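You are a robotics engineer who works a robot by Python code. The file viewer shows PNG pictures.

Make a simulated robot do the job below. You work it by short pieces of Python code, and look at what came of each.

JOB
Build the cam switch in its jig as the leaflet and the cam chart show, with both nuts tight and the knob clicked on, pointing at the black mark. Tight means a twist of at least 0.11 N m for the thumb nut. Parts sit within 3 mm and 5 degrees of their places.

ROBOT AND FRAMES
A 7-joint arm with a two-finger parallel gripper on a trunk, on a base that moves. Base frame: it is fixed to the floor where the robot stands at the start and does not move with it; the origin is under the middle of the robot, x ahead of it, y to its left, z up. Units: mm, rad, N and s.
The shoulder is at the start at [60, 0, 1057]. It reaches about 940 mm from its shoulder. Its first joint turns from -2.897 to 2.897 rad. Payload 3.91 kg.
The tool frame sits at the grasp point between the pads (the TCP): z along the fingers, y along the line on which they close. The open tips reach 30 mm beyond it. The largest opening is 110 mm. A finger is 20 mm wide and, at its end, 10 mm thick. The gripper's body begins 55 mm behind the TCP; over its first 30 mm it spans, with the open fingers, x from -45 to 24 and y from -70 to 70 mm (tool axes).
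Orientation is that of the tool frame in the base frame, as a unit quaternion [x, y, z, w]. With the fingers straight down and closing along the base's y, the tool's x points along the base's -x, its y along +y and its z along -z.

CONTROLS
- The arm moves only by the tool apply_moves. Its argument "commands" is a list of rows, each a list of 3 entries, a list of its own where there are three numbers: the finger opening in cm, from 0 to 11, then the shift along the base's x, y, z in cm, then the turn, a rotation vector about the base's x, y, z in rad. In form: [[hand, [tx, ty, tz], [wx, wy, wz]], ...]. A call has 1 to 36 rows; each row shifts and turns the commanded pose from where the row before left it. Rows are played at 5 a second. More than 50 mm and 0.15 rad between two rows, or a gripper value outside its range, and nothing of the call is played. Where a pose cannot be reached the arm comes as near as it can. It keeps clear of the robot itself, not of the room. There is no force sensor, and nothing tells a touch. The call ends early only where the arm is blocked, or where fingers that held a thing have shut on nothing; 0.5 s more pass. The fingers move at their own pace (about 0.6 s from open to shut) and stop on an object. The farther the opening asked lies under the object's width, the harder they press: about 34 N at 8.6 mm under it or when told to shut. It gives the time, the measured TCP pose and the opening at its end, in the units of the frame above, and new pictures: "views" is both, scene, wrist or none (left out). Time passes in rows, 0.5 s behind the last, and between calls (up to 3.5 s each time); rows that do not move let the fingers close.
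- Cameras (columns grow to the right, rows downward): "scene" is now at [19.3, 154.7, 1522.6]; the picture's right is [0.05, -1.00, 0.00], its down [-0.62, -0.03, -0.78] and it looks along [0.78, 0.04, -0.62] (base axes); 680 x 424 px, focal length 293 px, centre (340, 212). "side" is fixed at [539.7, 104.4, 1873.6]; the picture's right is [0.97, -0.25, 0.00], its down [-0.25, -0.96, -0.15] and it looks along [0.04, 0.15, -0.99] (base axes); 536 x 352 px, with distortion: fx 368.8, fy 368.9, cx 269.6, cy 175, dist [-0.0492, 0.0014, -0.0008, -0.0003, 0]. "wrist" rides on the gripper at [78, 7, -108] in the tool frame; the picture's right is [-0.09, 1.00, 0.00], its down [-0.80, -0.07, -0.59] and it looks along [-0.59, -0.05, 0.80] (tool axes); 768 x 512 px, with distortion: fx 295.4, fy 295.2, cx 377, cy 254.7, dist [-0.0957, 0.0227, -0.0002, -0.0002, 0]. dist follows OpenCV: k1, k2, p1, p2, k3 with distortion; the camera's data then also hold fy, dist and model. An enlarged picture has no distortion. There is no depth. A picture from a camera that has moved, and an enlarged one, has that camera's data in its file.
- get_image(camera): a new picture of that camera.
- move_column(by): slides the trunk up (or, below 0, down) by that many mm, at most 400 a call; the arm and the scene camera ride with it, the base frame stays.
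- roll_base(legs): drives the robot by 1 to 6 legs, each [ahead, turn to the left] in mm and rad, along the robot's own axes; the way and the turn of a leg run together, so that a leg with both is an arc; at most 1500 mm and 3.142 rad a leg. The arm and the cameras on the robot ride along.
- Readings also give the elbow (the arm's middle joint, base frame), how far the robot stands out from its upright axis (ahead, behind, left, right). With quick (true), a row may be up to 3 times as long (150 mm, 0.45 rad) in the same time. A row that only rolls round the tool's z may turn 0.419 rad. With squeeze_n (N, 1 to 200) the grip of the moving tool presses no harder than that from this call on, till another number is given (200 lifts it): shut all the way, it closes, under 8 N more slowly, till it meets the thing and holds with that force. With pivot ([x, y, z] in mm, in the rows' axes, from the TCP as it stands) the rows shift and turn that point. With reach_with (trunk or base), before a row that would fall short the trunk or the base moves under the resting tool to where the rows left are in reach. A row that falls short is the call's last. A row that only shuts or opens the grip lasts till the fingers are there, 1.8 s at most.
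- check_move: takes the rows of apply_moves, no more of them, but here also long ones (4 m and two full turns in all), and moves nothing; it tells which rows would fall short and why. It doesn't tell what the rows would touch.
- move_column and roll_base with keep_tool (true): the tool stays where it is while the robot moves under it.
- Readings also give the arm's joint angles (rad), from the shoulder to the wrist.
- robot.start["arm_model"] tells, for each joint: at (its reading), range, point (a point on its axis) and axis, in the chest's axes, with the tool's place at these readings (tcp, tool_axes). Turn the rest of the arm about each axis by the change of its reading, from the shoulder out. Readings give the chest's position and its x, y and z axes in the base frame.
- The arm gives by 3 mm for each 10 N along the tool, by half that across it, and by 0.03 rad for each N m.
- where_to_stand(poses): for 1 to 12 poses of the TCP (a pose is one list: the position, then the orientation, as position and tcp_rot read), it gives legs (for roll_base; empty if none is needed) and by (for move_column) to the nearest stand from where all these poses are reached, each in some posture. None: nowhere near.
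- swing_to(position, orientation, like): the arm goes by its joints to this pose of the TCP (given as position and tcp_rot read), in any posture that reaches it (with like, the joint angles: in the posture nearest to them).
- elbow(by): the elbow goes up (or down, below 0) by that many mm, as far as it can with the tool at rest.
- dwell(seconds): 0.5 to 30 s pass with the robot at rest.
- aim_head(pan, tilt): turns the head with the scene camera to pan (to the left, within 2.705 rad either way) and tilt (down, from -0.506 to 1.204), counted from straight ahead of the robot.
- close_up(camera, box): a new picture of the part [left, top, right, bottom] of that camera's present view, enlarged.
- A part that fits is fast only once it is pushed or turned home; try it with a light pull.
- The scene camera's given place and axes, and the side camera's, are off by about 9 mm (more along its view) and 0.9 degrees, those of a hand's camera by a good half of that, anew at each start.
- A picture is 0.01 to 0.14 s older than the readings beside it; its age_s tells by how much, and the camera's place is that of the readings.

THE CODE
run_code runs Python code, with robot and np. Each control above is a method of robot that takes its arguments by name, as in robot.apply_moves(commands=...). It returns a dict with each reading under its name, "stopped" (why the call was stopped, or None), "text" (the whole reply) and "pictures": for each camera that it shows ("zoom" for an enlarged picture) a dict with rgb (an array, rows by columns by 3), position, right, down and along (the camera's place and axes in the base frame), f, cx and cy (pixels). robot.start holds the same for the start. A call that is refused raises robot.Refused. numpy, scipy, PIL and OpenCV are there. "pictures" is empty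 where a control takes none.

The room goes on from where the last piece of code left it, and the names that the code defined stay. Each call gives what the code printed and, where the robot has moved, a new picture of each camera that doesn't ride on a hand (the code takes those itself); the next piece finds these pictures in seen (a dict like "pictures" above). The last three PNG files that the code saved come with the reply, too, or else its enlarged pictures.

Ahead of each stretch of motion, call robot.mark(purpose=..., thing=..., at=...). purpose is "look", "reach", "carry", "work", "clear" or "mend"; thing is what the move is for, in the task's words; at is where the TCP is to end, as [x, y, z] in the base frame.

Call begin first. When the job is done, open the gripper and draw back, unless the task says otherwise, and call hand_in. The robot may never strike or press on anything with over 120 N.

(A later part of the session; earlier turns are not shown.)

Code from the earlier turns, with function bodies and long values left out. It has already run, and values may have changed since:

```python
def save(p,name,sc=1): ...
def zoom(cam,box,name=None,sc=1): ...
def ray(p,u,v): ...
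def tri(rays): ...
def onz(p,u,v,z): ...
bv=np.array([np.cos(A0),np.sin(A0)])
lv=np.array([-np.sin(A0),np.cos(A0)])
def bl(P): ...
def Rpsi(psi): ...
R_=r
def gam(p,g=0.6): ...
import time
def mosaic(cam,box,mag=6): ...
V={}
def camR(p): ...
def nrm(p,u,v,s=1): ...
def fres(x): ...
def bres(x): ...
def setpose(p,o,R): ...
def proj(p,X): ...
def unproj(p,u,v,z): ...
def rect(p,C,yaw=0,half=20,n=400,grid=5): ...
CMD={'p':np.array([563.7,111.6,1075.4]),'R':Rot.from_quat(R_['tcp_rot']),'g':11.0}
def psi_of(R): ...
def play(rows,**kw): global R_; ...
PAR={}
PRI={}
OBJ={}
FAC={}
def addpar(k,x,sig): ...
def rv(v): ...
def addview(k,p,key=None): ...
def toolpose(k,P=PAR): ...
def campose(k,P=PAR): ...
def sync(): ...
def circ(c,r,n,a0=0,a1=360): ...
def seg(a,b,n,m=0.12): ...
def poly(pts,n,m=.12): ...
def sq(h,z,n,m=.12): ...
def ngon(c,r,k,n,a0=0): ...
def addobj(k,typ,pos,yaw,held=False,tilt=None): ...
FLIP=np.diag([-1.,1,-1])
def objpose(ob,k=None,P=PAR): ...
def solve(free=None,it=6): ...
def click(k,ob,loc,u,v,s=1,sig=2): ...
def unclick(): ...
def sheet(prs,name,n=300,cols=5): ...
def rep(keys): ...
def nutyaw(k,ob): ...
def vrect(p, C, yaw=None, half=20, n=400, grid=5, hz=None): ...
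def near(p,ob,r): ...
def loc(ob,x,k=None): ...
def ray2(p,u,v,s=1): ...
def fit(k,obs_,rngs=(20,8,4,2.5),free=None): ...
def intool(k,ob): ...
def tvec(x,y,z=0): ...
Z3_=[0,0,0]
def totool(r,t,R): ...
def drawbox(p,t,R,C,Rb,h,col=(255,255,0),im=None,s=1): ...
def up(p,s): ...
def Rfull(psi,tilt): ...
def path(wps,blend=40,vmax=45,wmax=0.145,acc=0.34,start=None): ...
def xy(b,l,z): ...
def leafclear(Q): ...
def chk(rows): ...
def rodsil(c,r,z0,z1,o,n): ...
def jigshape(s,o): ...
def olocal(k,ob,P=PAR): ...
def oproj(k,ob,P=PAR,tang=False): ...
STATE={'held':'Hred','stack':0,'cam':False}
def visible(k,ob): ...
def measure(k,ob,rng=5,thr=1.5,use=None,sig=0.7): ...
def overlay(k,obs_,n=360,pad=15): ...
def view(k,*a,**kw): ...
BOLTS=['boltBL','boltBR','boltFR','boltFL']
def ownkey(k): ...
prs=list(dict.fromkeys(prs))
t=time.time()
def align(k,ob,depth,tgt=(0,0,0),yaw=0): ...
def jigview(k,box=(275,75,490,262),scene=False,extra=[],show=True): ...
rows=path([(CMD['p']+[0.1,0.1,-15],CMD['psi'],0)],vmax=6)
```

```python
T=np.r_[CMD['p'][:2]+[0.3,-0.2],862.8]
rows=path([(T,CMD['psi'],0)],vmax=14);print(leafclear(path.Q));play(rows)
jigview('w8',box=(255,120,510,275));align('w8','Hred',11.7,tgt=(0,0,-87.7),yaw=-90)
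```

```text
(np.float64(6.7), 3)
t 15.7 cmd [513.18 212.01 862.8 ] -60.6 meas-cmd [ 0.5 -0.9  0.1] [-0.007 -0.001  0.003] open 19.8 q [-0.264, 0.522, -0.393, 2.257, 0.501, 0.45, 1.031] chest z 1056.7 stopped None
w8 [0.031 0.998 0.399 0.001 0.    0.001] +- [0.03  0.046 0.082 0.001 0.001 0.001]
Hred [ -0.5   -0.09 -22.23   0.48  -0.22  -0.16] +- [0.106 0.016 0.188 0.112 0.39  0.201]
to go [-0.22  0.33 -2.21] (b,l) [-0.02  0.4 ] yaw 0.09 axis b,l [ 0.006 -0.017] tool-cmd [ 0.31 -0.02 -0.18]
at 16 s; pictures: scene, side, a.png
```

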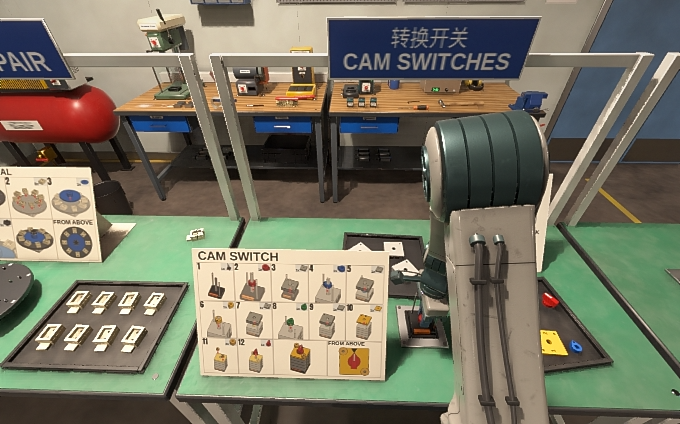

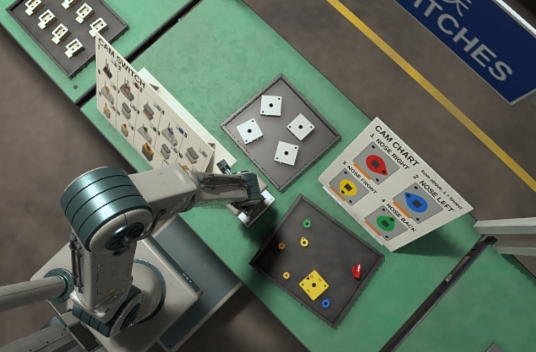

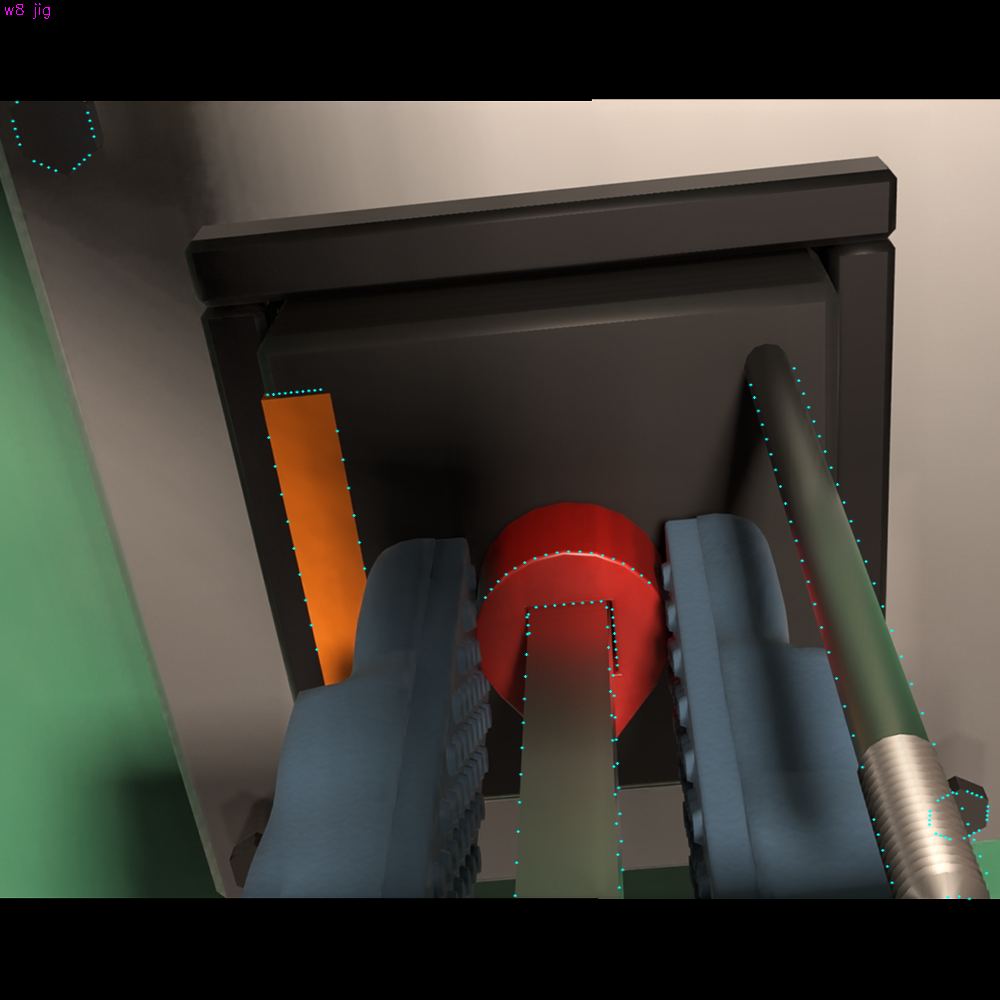

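```python
robot.mark(purpose='clear',thing='red cam',at=[513,212,960])
G_=np.r_[PAR['plA'][:2],PAR['plA'][2]+19.7];a=-29.5
P=CMD['p'].copy()
play([[3.0,Z3_,Z3_]]);STATE.update(held=None,cam=True)
rows=path([(np.r_[P[:2],975],CMD['psi'],3.0),(xy(70,-5,975),-48,5.5,(0,0)),(G_+[0,0,55],a,7.6),(G_,a,7.6)],blend=[22,35,30],vmax=35);chk(rows)
n=int(np.argmax(path.Q[:,2]>960));print(n)
def playsplit(rows,n,**mk):
    r=play(rows[:n])
    if r['stopped']: raise Exception('stopped')
    robot.mark(**mk);return play(rows[n:])
if leafclear(path.Q)[0]>5:
    robot.mark(purpose='reach',thing='first contact plate',at=G_.tolist());play(rows)
    view('w9',(270,130,490,290));fit('w9',['plA']);rep(['w9']);print(intool('w9','plA'));sheet([('w9','plA')],'a.png',900)
    zoom('scene',[365,280,478,351],'b.png',1.5)
```

```text
t 16.2 cmd [513.18 212.01 862.8 ] -60.6 meas-cmd [ 0.5 -0.9  0.1] [-0.006  0.001 -0.004] open 29.6 q [-0.265, 0.522, -0.394, 2.257, 0.504, 0.452, 1.038] chest z 1056.7 stopped None
13 rows; leaflet (np.float64(6.9), 2) every row is in reach
5
t 19.4 cmd [654.8  314.08 839.29] -29.5 meas-cmd [-0.7 -0.5 -0.9] [ 0.001 -0.002  0.004] open 76.8 q [-0.201, 0.836, -0.305, 1.644, 0.349, 0.71, 0.756] chest z 1056.7 stopped None
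w9 [-0.516  0.314  1.168 -0.     0.     0.001] +- [0.035 0.035 0.072 0.001 0.001 0.001]
(array([  0.762,   0.561, -20.245]), np.float64(-0.2185404382333757), array([-0.2  ,  0.026]))
at 19 s; pictures: scene, side, a.png, b.png
```

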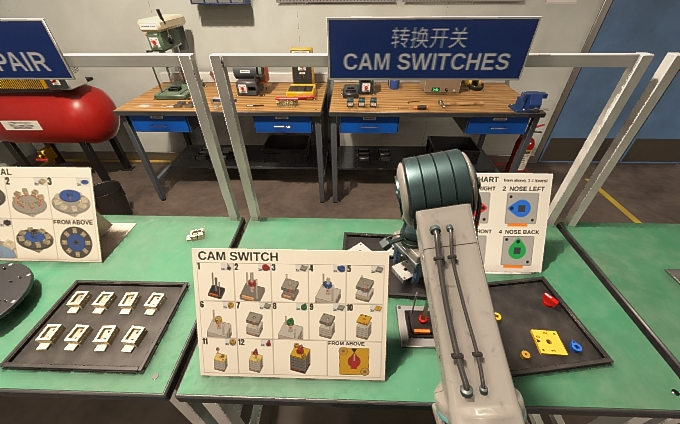

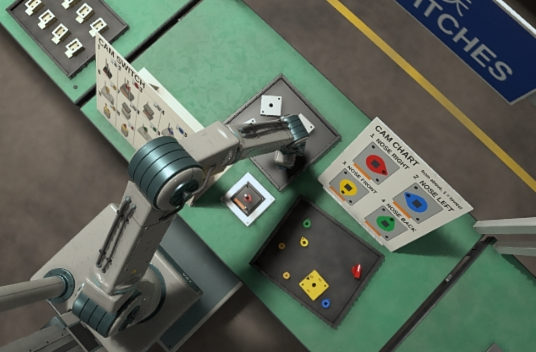

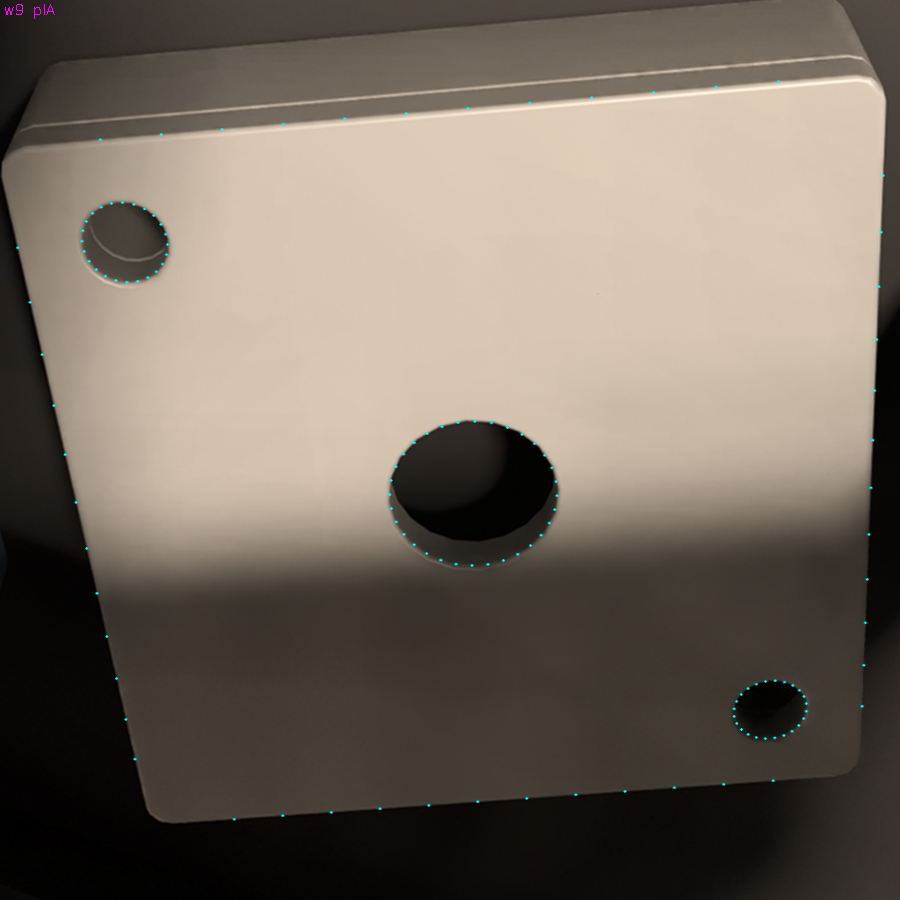

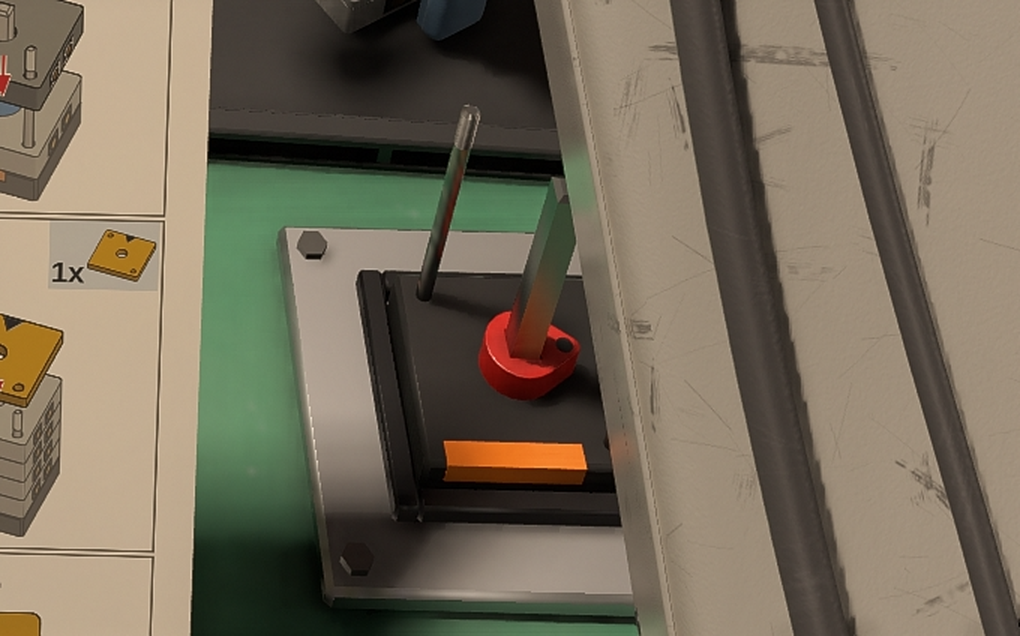

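```python
def newjig():
    # the base can shift in its pocket: keep old measurements on a frozen copy
    for k in [k for k in FAC if isinstance(k,tuple) and k[1]=='jig']: del FAC[k]
    x=PAR['jig'].copy();x[2]=JZ;x[4:]=JT;PRI['jig']=(x,np.array([.4,.4,.1,.01,.0007,.0007]))
solve(it=3);rep(['mount','S_plate','S_jig','jig']);JZ=PAR['jig'][2];JT=PAR['jig'][4:].copy()
newjig()
view('s9',(205,170,294,228),'side','s');view('c9',(365,280,478,350),'scene','c1');ownkey('c9')
addobj('Jred','cam',loc('jig',(0,0,-76)),-60)
for rng in (6,3,2.5):
    for v in ('s9','c9'):
        for o in ['Jred','jig']+(BOLTS if v=='s9' else ['boltBL','boltFL']): measure(v,o,rng)
    solve(['Jred','jig','c9'])
rep(['Jred','jig']);sheet([('s9',['Jred','jig']),('c9',['Jred','jig'])],'a.png',700)
```

```text
mount [  78.327    6.02  -111.865   -0.007    0.006   -0.001] +- [0.139 0.147 0.192 0.001 0.001 0.001]
S_plate [ 6.332 22.418  2.969 29.881] +- [0.02  0.029 0.016 0.034]
S_jig [  2.524  22.444   1.501   1.516   4.016   1.631   2.279   2.498 -22.842 -30.178  24.011 -14.057 -87.347] +- [0.019 0.019 0.016 0.083 0.009 0.097 0.01  0.017 0.034 0.036 0.049 0.053 0.112]
jig [512.51 212.95 913.88  30.24  -0.01   0.02] +- [0.186 0.186 0.272 0.049 0.031 0.031]
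Jred [513.04 212.35 838.16 -60.08  -0.    -0.  ] +- [0.119 0.093 0.262 0.775 0.057 0.057]
jig [512.81 212.43 913.87  30.23  -0.01   0.02] +- [0.05  0.064 0.092 0.097 0.035 0.035]
at 19 s; pictures: a.png
```

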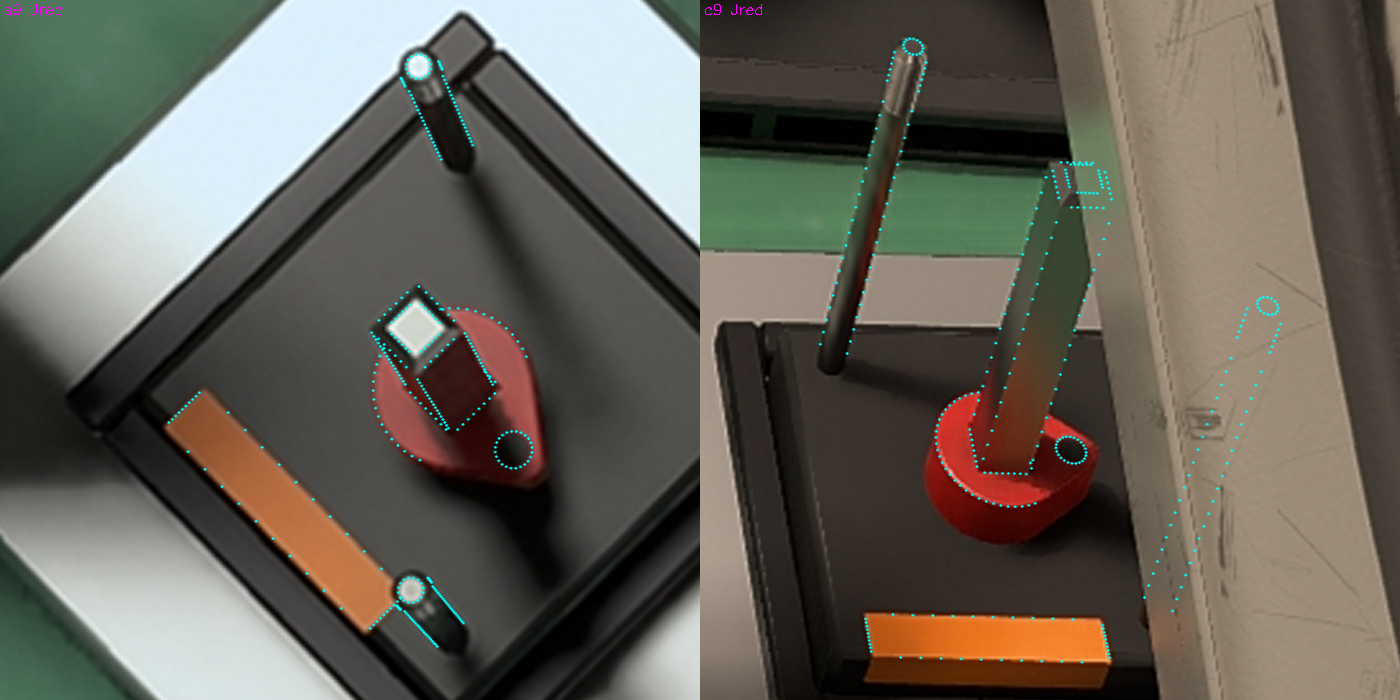

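```python
def grip(k0,k,ob,box,sq=20,dz=0,xoff=0):
    p,y,_=intool(k0,ob)
    play([[CMD['g']-.4,tvec(p[0]-xoff,p[1],dz)/10*np.array([.7,.7,1]),Z3_],[0,Z3_,Z3_]],squeeze_n=sq)
    H='H'+ob;STATE['held']=H;addobj(H,OBJ[ob][0],(xoff,0,p[2]-dz),y,held=True,tilt=.012);PRI[H][1][2]=.5
    view(k,box);fit(k,[H],free=[H]);rep([H]);return H
def overjig(H,depth,gap,yaw=0,tgt=(0,0,0)):
    psi=np.degrees(PAR['jig'][3])+yaw-np.degrees(PAR[H][3])
    return loc('jig',tgt)+[0,0,gap]-Rpsi(psi).apply(FLIP@(PAR[H][:3]+[0,0,-depth])),psi
H=grip('w9','w10','plA',(300,155,470,290))
T,psi=overjig(H,17,5,tgt=(0,0,1.5));print(T,psi)
P=CMD['p'].copy()
rows=path([(P+[0,0,55],CMD['psi']+2,0),(xy(75,3,T[2]+18),psi-12,0),(T+[0,0,18],psi,0),(T,psi,0)],blend=[25,40,20],vmax=35);chk(rows)
robot.mark(purpose='carry',thing='first contact plate',at=[float(T[0]),float(T[1]),863.])
play(rows);newjig()
def jigview(k,box=(275,75,490,290),scene=False,extra=[],show=True):
    view(k,box);H=[STATE['held']] if STATE['held'] else []
    fit(k,['jig']+BOLTS+H+extra,rngs=(14,7),free=[k]+H);fit(k,['jig']+BOLTS+H+extra,rngs=(5,3,2.5),free=[k,'jig']+H)
    if scene:
        c='c'+k[1:];view(c,(365,270,478,350),'scene','c1',k);ownkey(c);fit(c,['jig']+BOLTS+H+extra,rngs=(4,2.5),free=[c,k,'jig']+H)
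        if show: sheet([(c,['jig']+H+BOLTS+extra)],'b.png',800)
    rep([k,'jig']+H)
    if show: sheet([(k,['jig']+H+BOLTS+extra)],'a.png',1000)
jigview('w11',scene=True);align('w11',H,17,tgt=(0,0,1.5))
```

```text
t 20.9 cmd [655.4  314.21 839.29] -29.5 meas-cmd [-0.1 -0.7  0.5] [ 0.001 -0.002  0.004] open 59.3 q [-0.201, 0.838, -0.305, 1.642, 0.349, 0.712, 0.756] chest z 1056.7 stopped None
HplA [ -0.18  -0.01 -19.97  -0.21  -0.24   0.02] +- [0.055 0.021 0.099 0.063 0.148 0.103]
[512.957 212.533 957.344] 30.433235825756483
12 rows; leaflet (np.float64(34.4), 6) every row is in reach
t 23.7 cmd [512.96 212.53 957.34] 30.43 meas-cmd [-0.1  0.8 -1. ] [-0.003  0.001  0.004] open 59.3 q [-0.072, 0.267, -0.148, 2.215, 0.063, 0.667, -0.136] chest z 1056.7 stopped None
w11 [ 0.161 -0.72   0.249  0.001 -0.    -0.001] +- [0.145 0.104 0.156 0.001 0.001 0.001]
jig [512.75 212.6  913.87  30.24  -0.02   0.02] +- [0.079 0.073 0.094 0.125 0.035 0.04 ]
HplA [ -0.15  -0.01 -20.02  -0.17  -0.16   0.04] +- [0.04  0.015 0.072 0.046 0.106 0.075]
to go [ 0.67  0.13 -4.53] (b,l) [ 0.65 -0.22] yaw -0.2 axis b,l [0.004 0.003] tool-cmd [-0.69  0.14 -0.43]
at 24 s; pictures: scene, side, b.png, a.png
```

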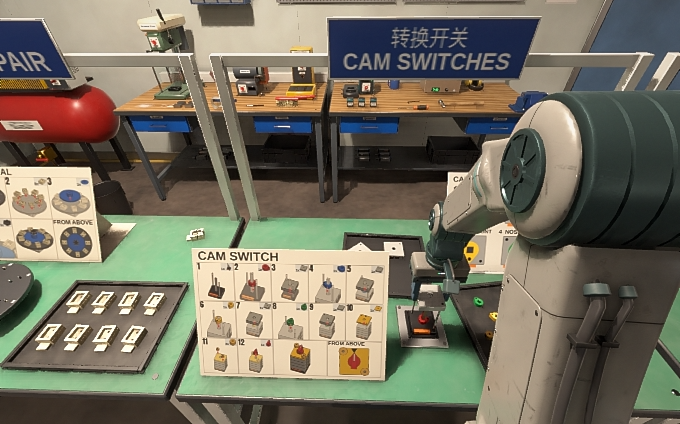

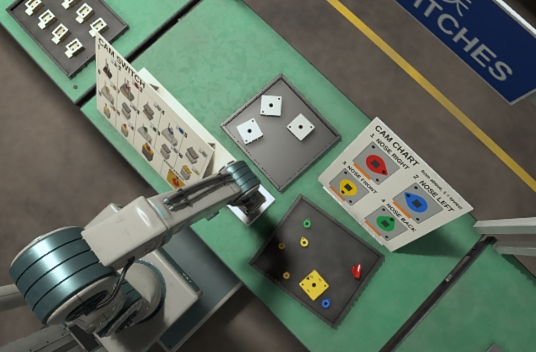

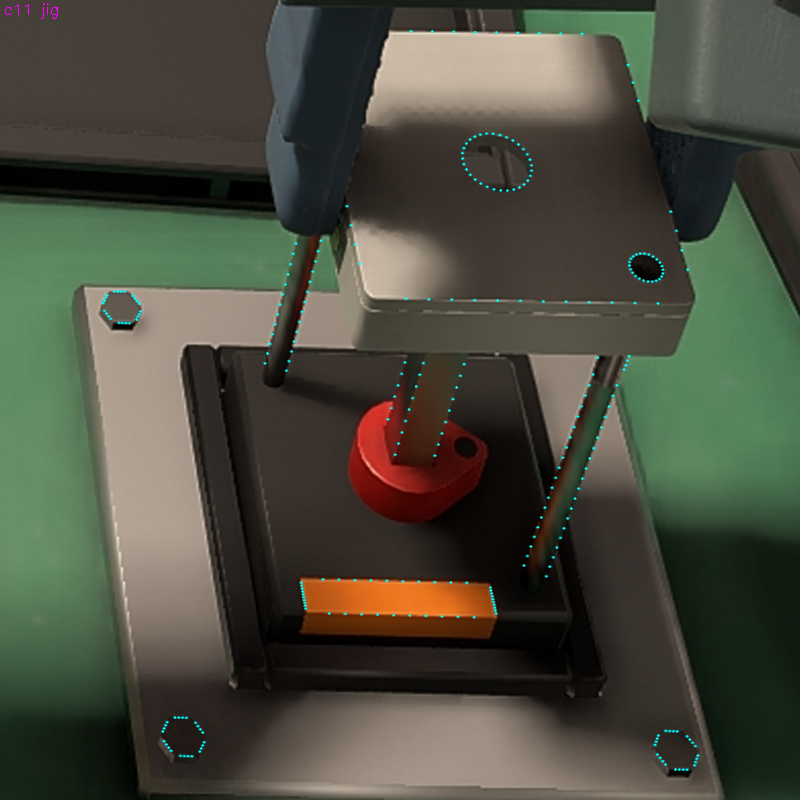

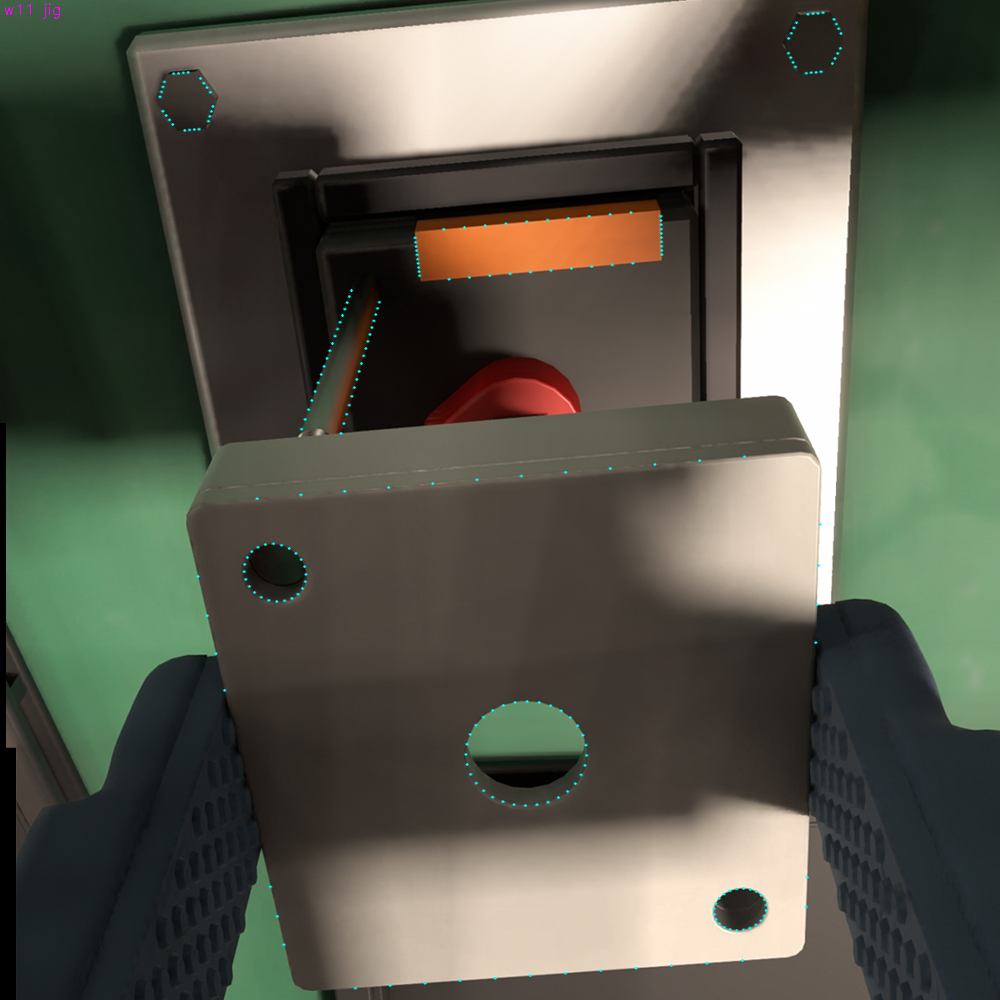

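```python
def thread(d,dy,depth,gain=.8,v=6):
    P=CMD['p']+np.r_[d[:2]*gain,0];a=CMD['psi']+dy*gain
    return play(path([(P+[0,0,min(-.5,d[2]+2.5)],a,0),(P+[0,0,d[2]-depth],a,0)],blend=1,vmax=v,acc=.25))
d,dy=align('w11',H,17,tgt=(0,0,1.5));thread(d,dy,20)
newjig();jigview('w12');align('w12',H,17,tgt=(0,0,1.5))
```

```text
to go [ 0.67  0.13 -4.53] (b,l) [ 0.65 -0.22] yaw -0.2 axis b,l [0.004 0.003] tool-cmd [-0.69  0.14 -0.43]
t 25.6 cmd [513.5  212.64 932.82] 30.27 meas-cmd [ 0.5 -0.2 -0. ] [-0.     0.     0.004] open 59.3 q [-0.059, 0.321, -0.14, 2.231, 0.08, 0.595, -0.152] chest z 1056.7 stopped None
w12 [-0.671 -0.922  0.422  0.     0.001 -0.   ] +- [0.094 0.094 0.106 0.001 0.001 0.001]
jig [512.77 212.55 913.85  30.22  -0.03   0.02] +- [0.074 0.078 0.087 0.065 0.035 0.035]
HplA [ -0.13  -0.01 -20.04  -0.17  -0.17   0.04] +- [0.033 0.013 0.059 0.038 0.09  0.062]
to go [-0.44  0.51 19.66] (b,l) [-0.12  0.66] yaw -0.1 axis b,l [0.002 0.002] tool-cmd [-0.13 -0.48 -0.08]
at 26 s; pictures: scene, side, a.png
```

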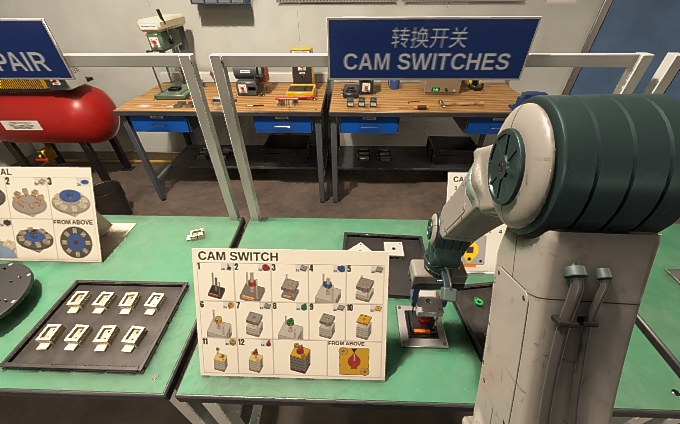

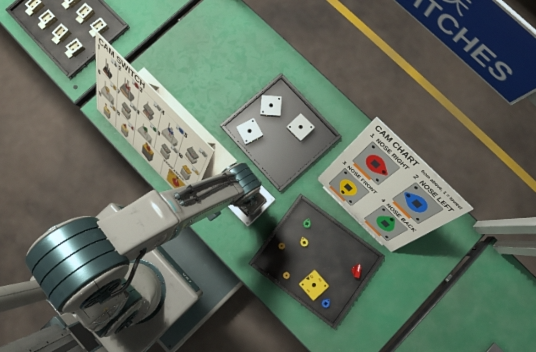

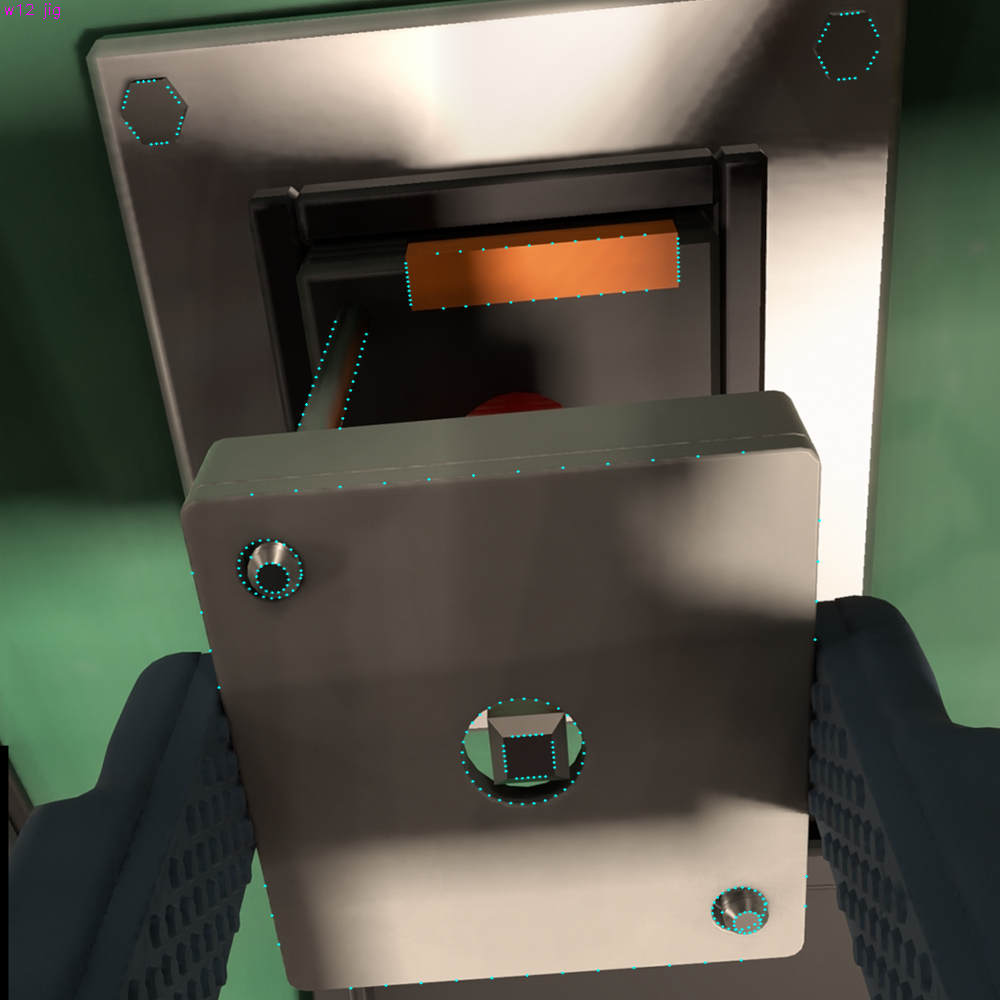

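```python
ZB=-87.7
def slide(k,H,depth,h,yaw=0,extra=0,gain=.7,v=14):
    d,dy=align(k,H,depth,tgt=(0,0,ZB+h),yaw=yaw)
    P=CMD['p']+np.r_[d[:2]*gain,0];a=CMD['psi']+dy*gain
    rows=path([(P+[0,0,d[2]*.2],a,0),(P+[0,0,d[2]-extra],a,0)],blend=3,vmax=v,acc=.25);print('leaflet',leafclear(path.Q));return play(rows)
slide('w12',H,17,0)
newjig();jigview('w13',box=(255,90,510,290),scene=True);align('w13',H,17,tgt=(0,0,ZB))
```

```text
to go [ -0.47   0.47 -69.54] (b,l) [-0.17  0.64] yaw -0.1 axis b,l [0.002 0.002] tool-cmd [-0.13 -0.48 -0.08]
leaflet (np.float64(47.4), 3)
t 27.7 cmd [513.17 212.97 863.28] 30.2 meas-cmd [ 0.9 -0.7  0.8] [-0.     0.    -0.003] open 59.3 q [-0.026, 0.487, -0.103, 2.257, 0.122, 0.403, -0.182] chest z 1056.7 stopped None
w13 [-0.161 -0.219  0.36  -0.     0.     0.   ] +- [0.053 0.043 0.078 0.001 0.001 0.   ]
jig [512.69 212.46 913.89  30.07  -0.02   0.03] +- [0.072 0.067 0.095 0.079 0.034 0.038]
HplA [ -0.14  -0.01 -20.05  -0.17  -0.19   0.04] +- [0.03  0.012 0.054 0.034 0.08  0.056]
to go [-0.17  0.2  -0.32] (b,l) [-0.04  0.26] yaw 0.2 axis b,l [0.002 0.002] tool-cmd [-0.19 -0.61  0.28]
at 28 s; pictures: scene, side, b.png, a.png
```

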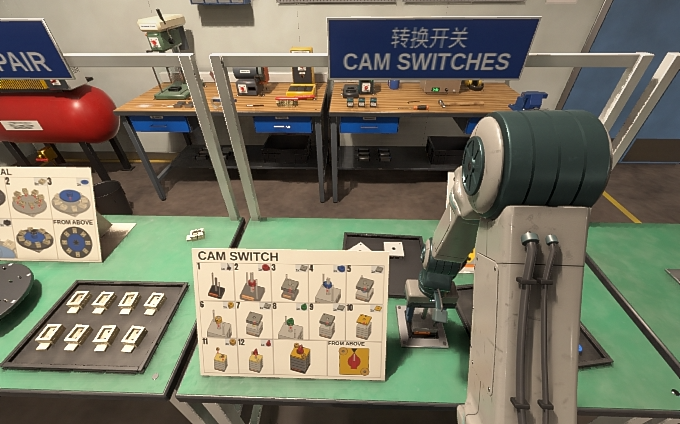

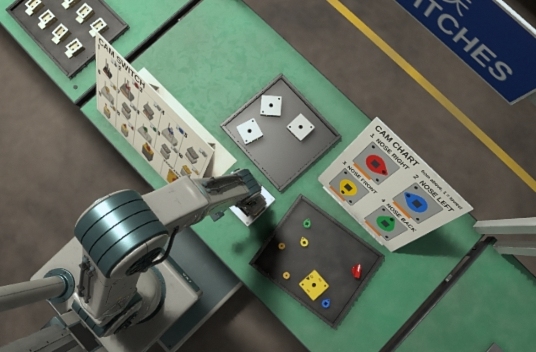

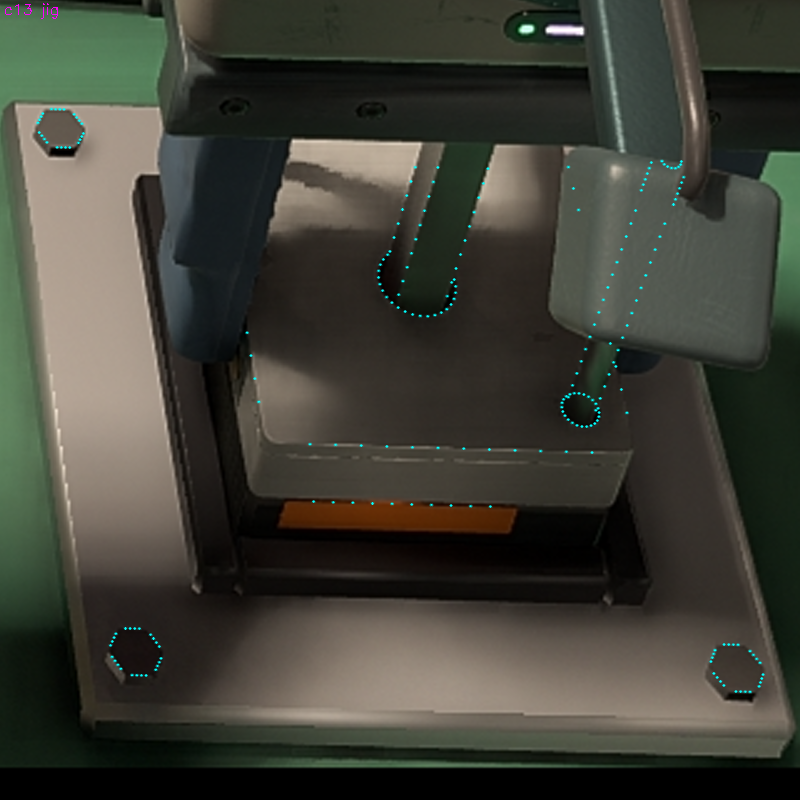

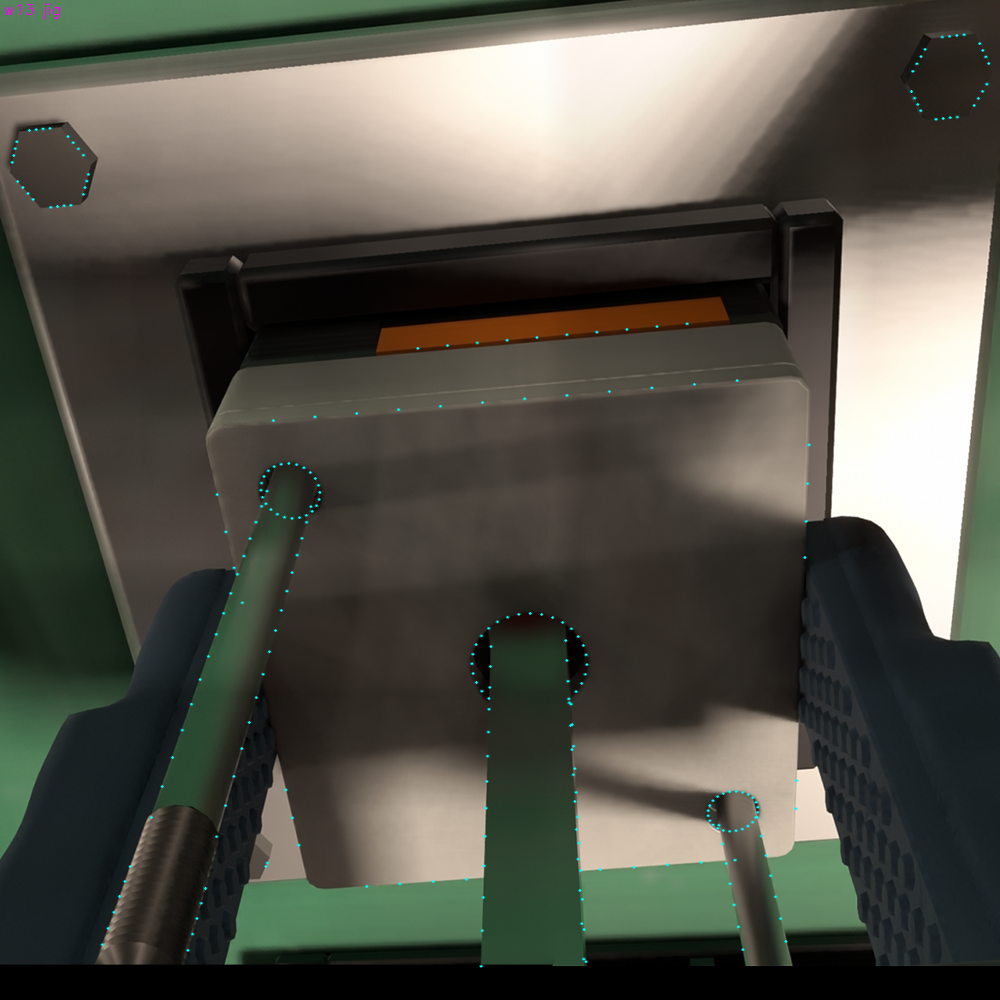

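```python
def release(thing,g):
    robot.mark(purpose='clear',thing=thing,at=CMD['p'].tolist());play([[g,Z3_,Z3_]]);STATE['held']=None
release('first contact plate',7.0);STATE.update(stack=17,cam=False)
rep(['blue']);P=CMD['p'].copy();G_=PAR['blue'][:3]+[0,0,22];a=np.degrees(PAR['blue'][3])
rows=path([(np.r_[P[:2],975],CMD['psi'],7.0),(xy(-10,-90,975),32,6.5),(G_+[0,0,60],a,2.8),(G_+[0,0,13],a,2.8)],blend=[22,40,30],vmax=42);chk(rows)
robot.mark(purpose='reach',thing='blue cam',at=G_.tolist());play(rows)
view('w14',(300,140,520,280));fit('w14',['blue','cover'],free=['w14','blue']);rep(['w14','blue']);print(intool('w14','blue'),intool('w14','cover'),toolpose('w14')[0]-CMD['p']);save(V['w14'],'a.png',.8)
def stackcheck(n,name,typ,h,yaw):
    newjig();s_,c_='s%d'%n,'c%d'%n
    view(s_,(205,170,294,228),'side','s');view(c_,(365,280,478,350),'scene','c1');ownkey(c_)
    addobj(name,typ,loc('jig',(0,0,ZB+h)),np.degrees(PAR['jig'][3])+yaw,tilt=.01)
    for rng in (6,3,2.5):
        for v in (s_,c_):
            for o in [name,'jig']+BOLTS: measure(v,o,rng)
        solve([name,'jig',c_])
    rep([name,'jig']);print('height over base',PAR[name][2]-PAR['jig'][2]-ZB);sheet([(s_,[name,'jig']),(c_,[name,'jig'])],'c.png',600)
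stackcheck(14,'JplA','plate',17,0)
```

```text
t 28.2 cmd [513.17 212.97 863.28] 30.2 meas-cmd [ 0.9 -0.6  0.5] [-0.     0.    -0.003] open 69.4 q [-0.026, 0.487, -0.103, 2.257, 0.122, 0.403, -0.182] chest z 1056.7 stopped None
blue [ 651.33 -125.7   814.36   35.6    -0.     -0.  ] +- [0.307 0.292 0.333 0.408 0.057 0.057]
15 rows; leaflet (np.float64(47.4), 2) every row is in reach
t 31.7 cmd [ 651.33 -125.7   849.36] 35.6 meas-cmd [0.4 1.8 0.6] [-0.004 -0.001  0.003] open 28.5 q [0.707, 0.724, -0.199, 1.817, 0.223, 0.621, -1.141] chest z 1056.9 stopped None
w14 [-0.717 -0.544  0.251  0.     0.    -0.   ] +- [0.068 0.073 0.122 0.001 0.001 0.001]
blue [ 651.32 -125.66  814.46   35.87    0.     -0.01] +- [0.041 0.038 0.069 0.195 0.057 0.056]
(array([ -0.466,  -0.938, -35.856]), np.float64(0.16592052105646637), array([ 0.14, -0.16])) (array([ 17.775,  54.92 , -39.635]), np.float64(81.12930486588623), array([ 0.148, -0.149])) [-0.162  1.205  0.95 ]
JplA [512.91 212.39 843.24  29.97   0.04   0.05] +- [0.079 0.068 0.204 0.167 0.321 0.359]
jig [512.7  212.39 913.88  30.07  -0.     0.03] +- [0.052 0.063 0.09  0.113 0.037 0.039]
height over base 17.063559232992887
at 32 s; pictures: scene, side, a.png, c.png
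```

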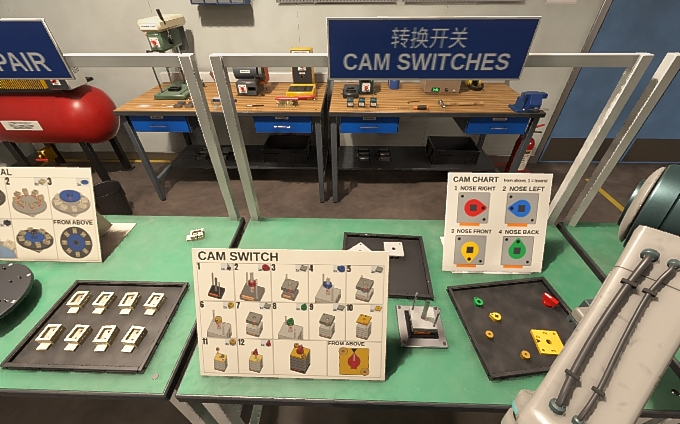

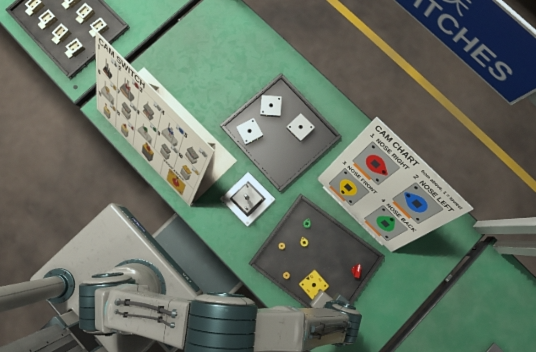

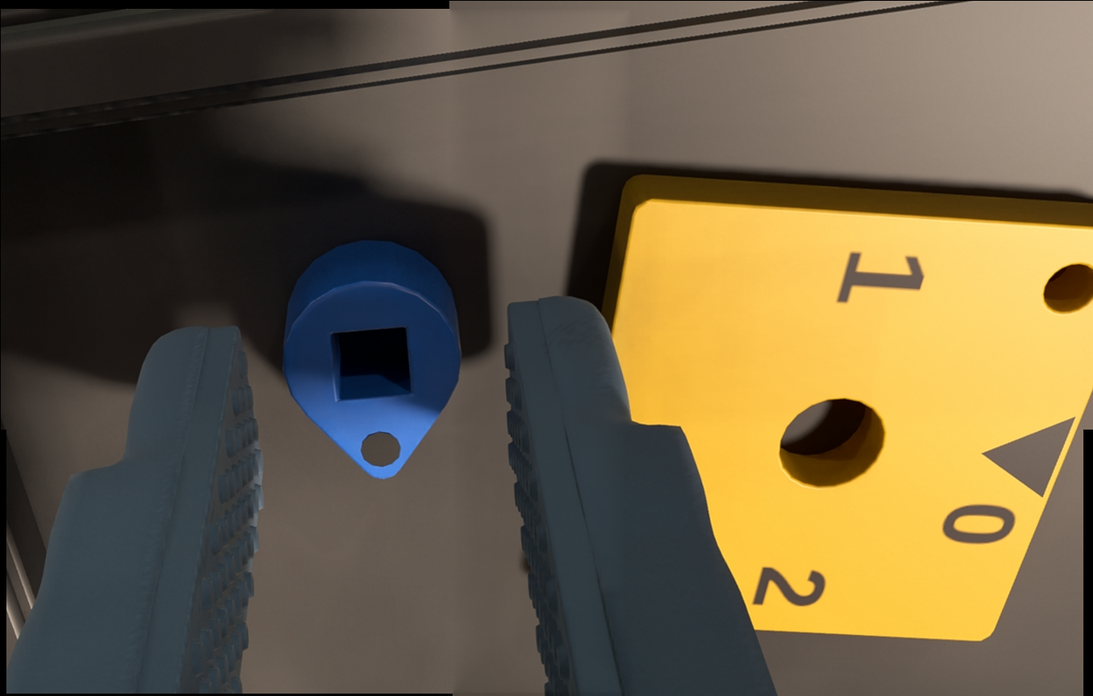

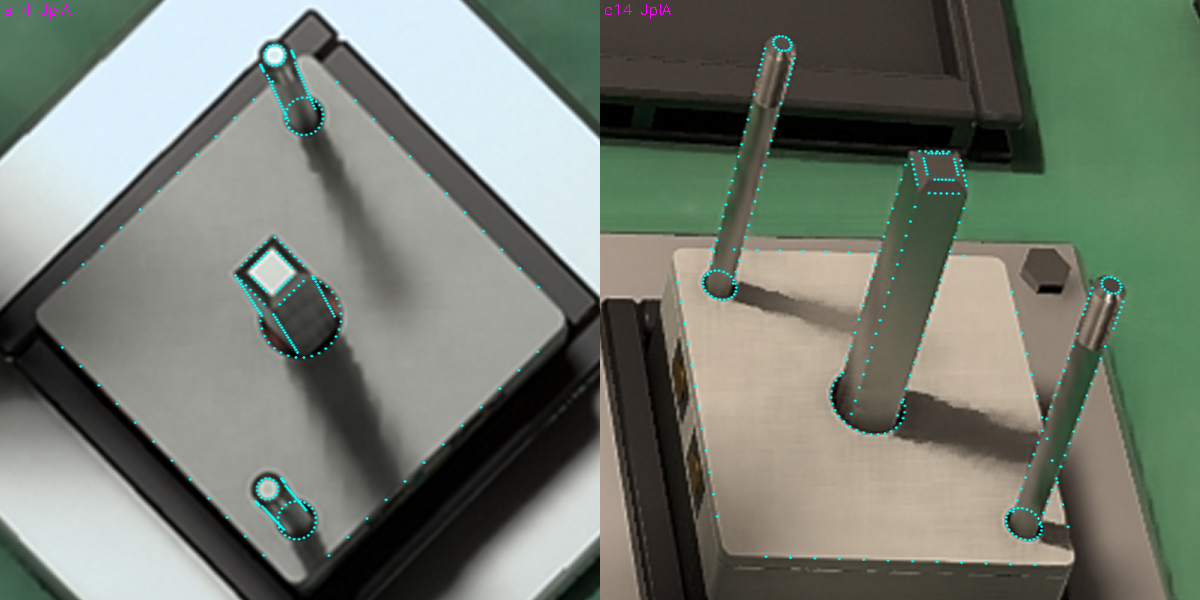

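```python
def downgrip(k0,k,ob,box,ztop,sq=20,xoff=0,gain=.8):
    p,y,_=intool(k0,ob)
    rows=path([(CMD['p']+tvec((p[0]-xoff)*gain,p[1]*gain,p[2]-ztop),CMD['psi'],CMD['g'])],vmax=12)
    r=play(rows+[[CMD['g'],Z3_,Z3_],[0,Z3_,Z3_]],squeeze_n=sq)
    H='H'+ob;STATE['held']=H;addobj(H,OBJ[ob][0],(xoff,0,ztop),y,held=True,tilt=.012);PRI[H][1][2]=.6
    view(k,box);fit(k,[H],free=[H]);rep([H]);return H
CB=(313,185,441,270)
H=downgrip('w14','w15','blue',CB,-21.5);sheet([('w15',H)],'c.png',500)
def carry(thing,T,psi,via,zend,lift=55):
    P=CMD['p'].copy();a0=CMD['psi'];vp=xy(*via,T[2]+20)
    L=[lift,np.linalg.norm(vp-P-[0,0,lift]),np.linalg.norm(T[:2]-vp[:2])];f=np.cumsum([L[0]*.4,L[1],L[2]]);f=f/f[-1]
    rows=path([(P+[0,0,lift],a0+(psi-a0)*f[0],0),(vp,a0+(psi-a0)*f[1],0),(T+[0,0,18],psi,0),(T,psi,0)],blend=[25,40,20],vmax=40);chk(rows)
    assert leafclear(path.Q)[0]>12
    robot.mark(purpose='carry',thing=thing,at=[float(T[0]),float(T[1]),float(zend)]);r=play(rows);assert not r['stopped']
assert 18<R_['opening']<22
T,psi=overjig(H,12,5,yaw=90);print(T,psi)
carry('blue cam',T,psi,(-10,-75),877)
newjig();jigview('w16',scene=True,extra=['JplA']);align('w16',H,12,yaw=90)
```

```text
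t 33.1 cmd [ 651.47 -126.53  835.01] 35.6 meas-cmd [-2.2 -0.8 -0.2] [-0.004 -0.001  0.001] open 20.0 q [0.717, 0.752, -0.19, 1.817, 0.229, 0.592, -1.148] chest z 1056.9 stopped None
Hblue [  1.6   -0.1  -21.29   0.73   0.02  -0.63] +- [0.243 0.034 0.413 0.223 0.537 0.39 ]
[513.402 210.945 952.165] 119.33270092707963
14 rows; leaflet (np.float64(62.0), 14) every row is in reach
t 36.4 cmd [513.4  210.94 952.16] 119.33 meas-cmd [-0.1  1.  -1.5] [-0.  0. -0.] open 19.6 q [0.271, 0.283, 0.227, 2.22, -0.103, 0.648, -1.532] chest z 1056.9 stopped None
w16 [ 1.647 -0.858  0.036  0.     0.001 -0.001] +- [0.084 0.079 0.095 0.001 0.001 0.   ]
jig [512.58 212.5  913.88  30.15  -0.     0.01] +- [0.058 0.057 0.088 0.092 0.035 0.035]
Hblue [  1.17  -0.06 -20.56   0.72   0.04  -0.31] +- [0.105 0.024 0.18  0.166 0.478 0.237]
to go [-0.6   1.34 -4.64] (b,l) [0.15 1.46] yaw 0.13 axis b,l [ 0.001 -0.005] tool-cmd [ 0.35 -0.86 -1.09]
at 36 s; pictures: scene, side, c.png, b.png, a.png
```

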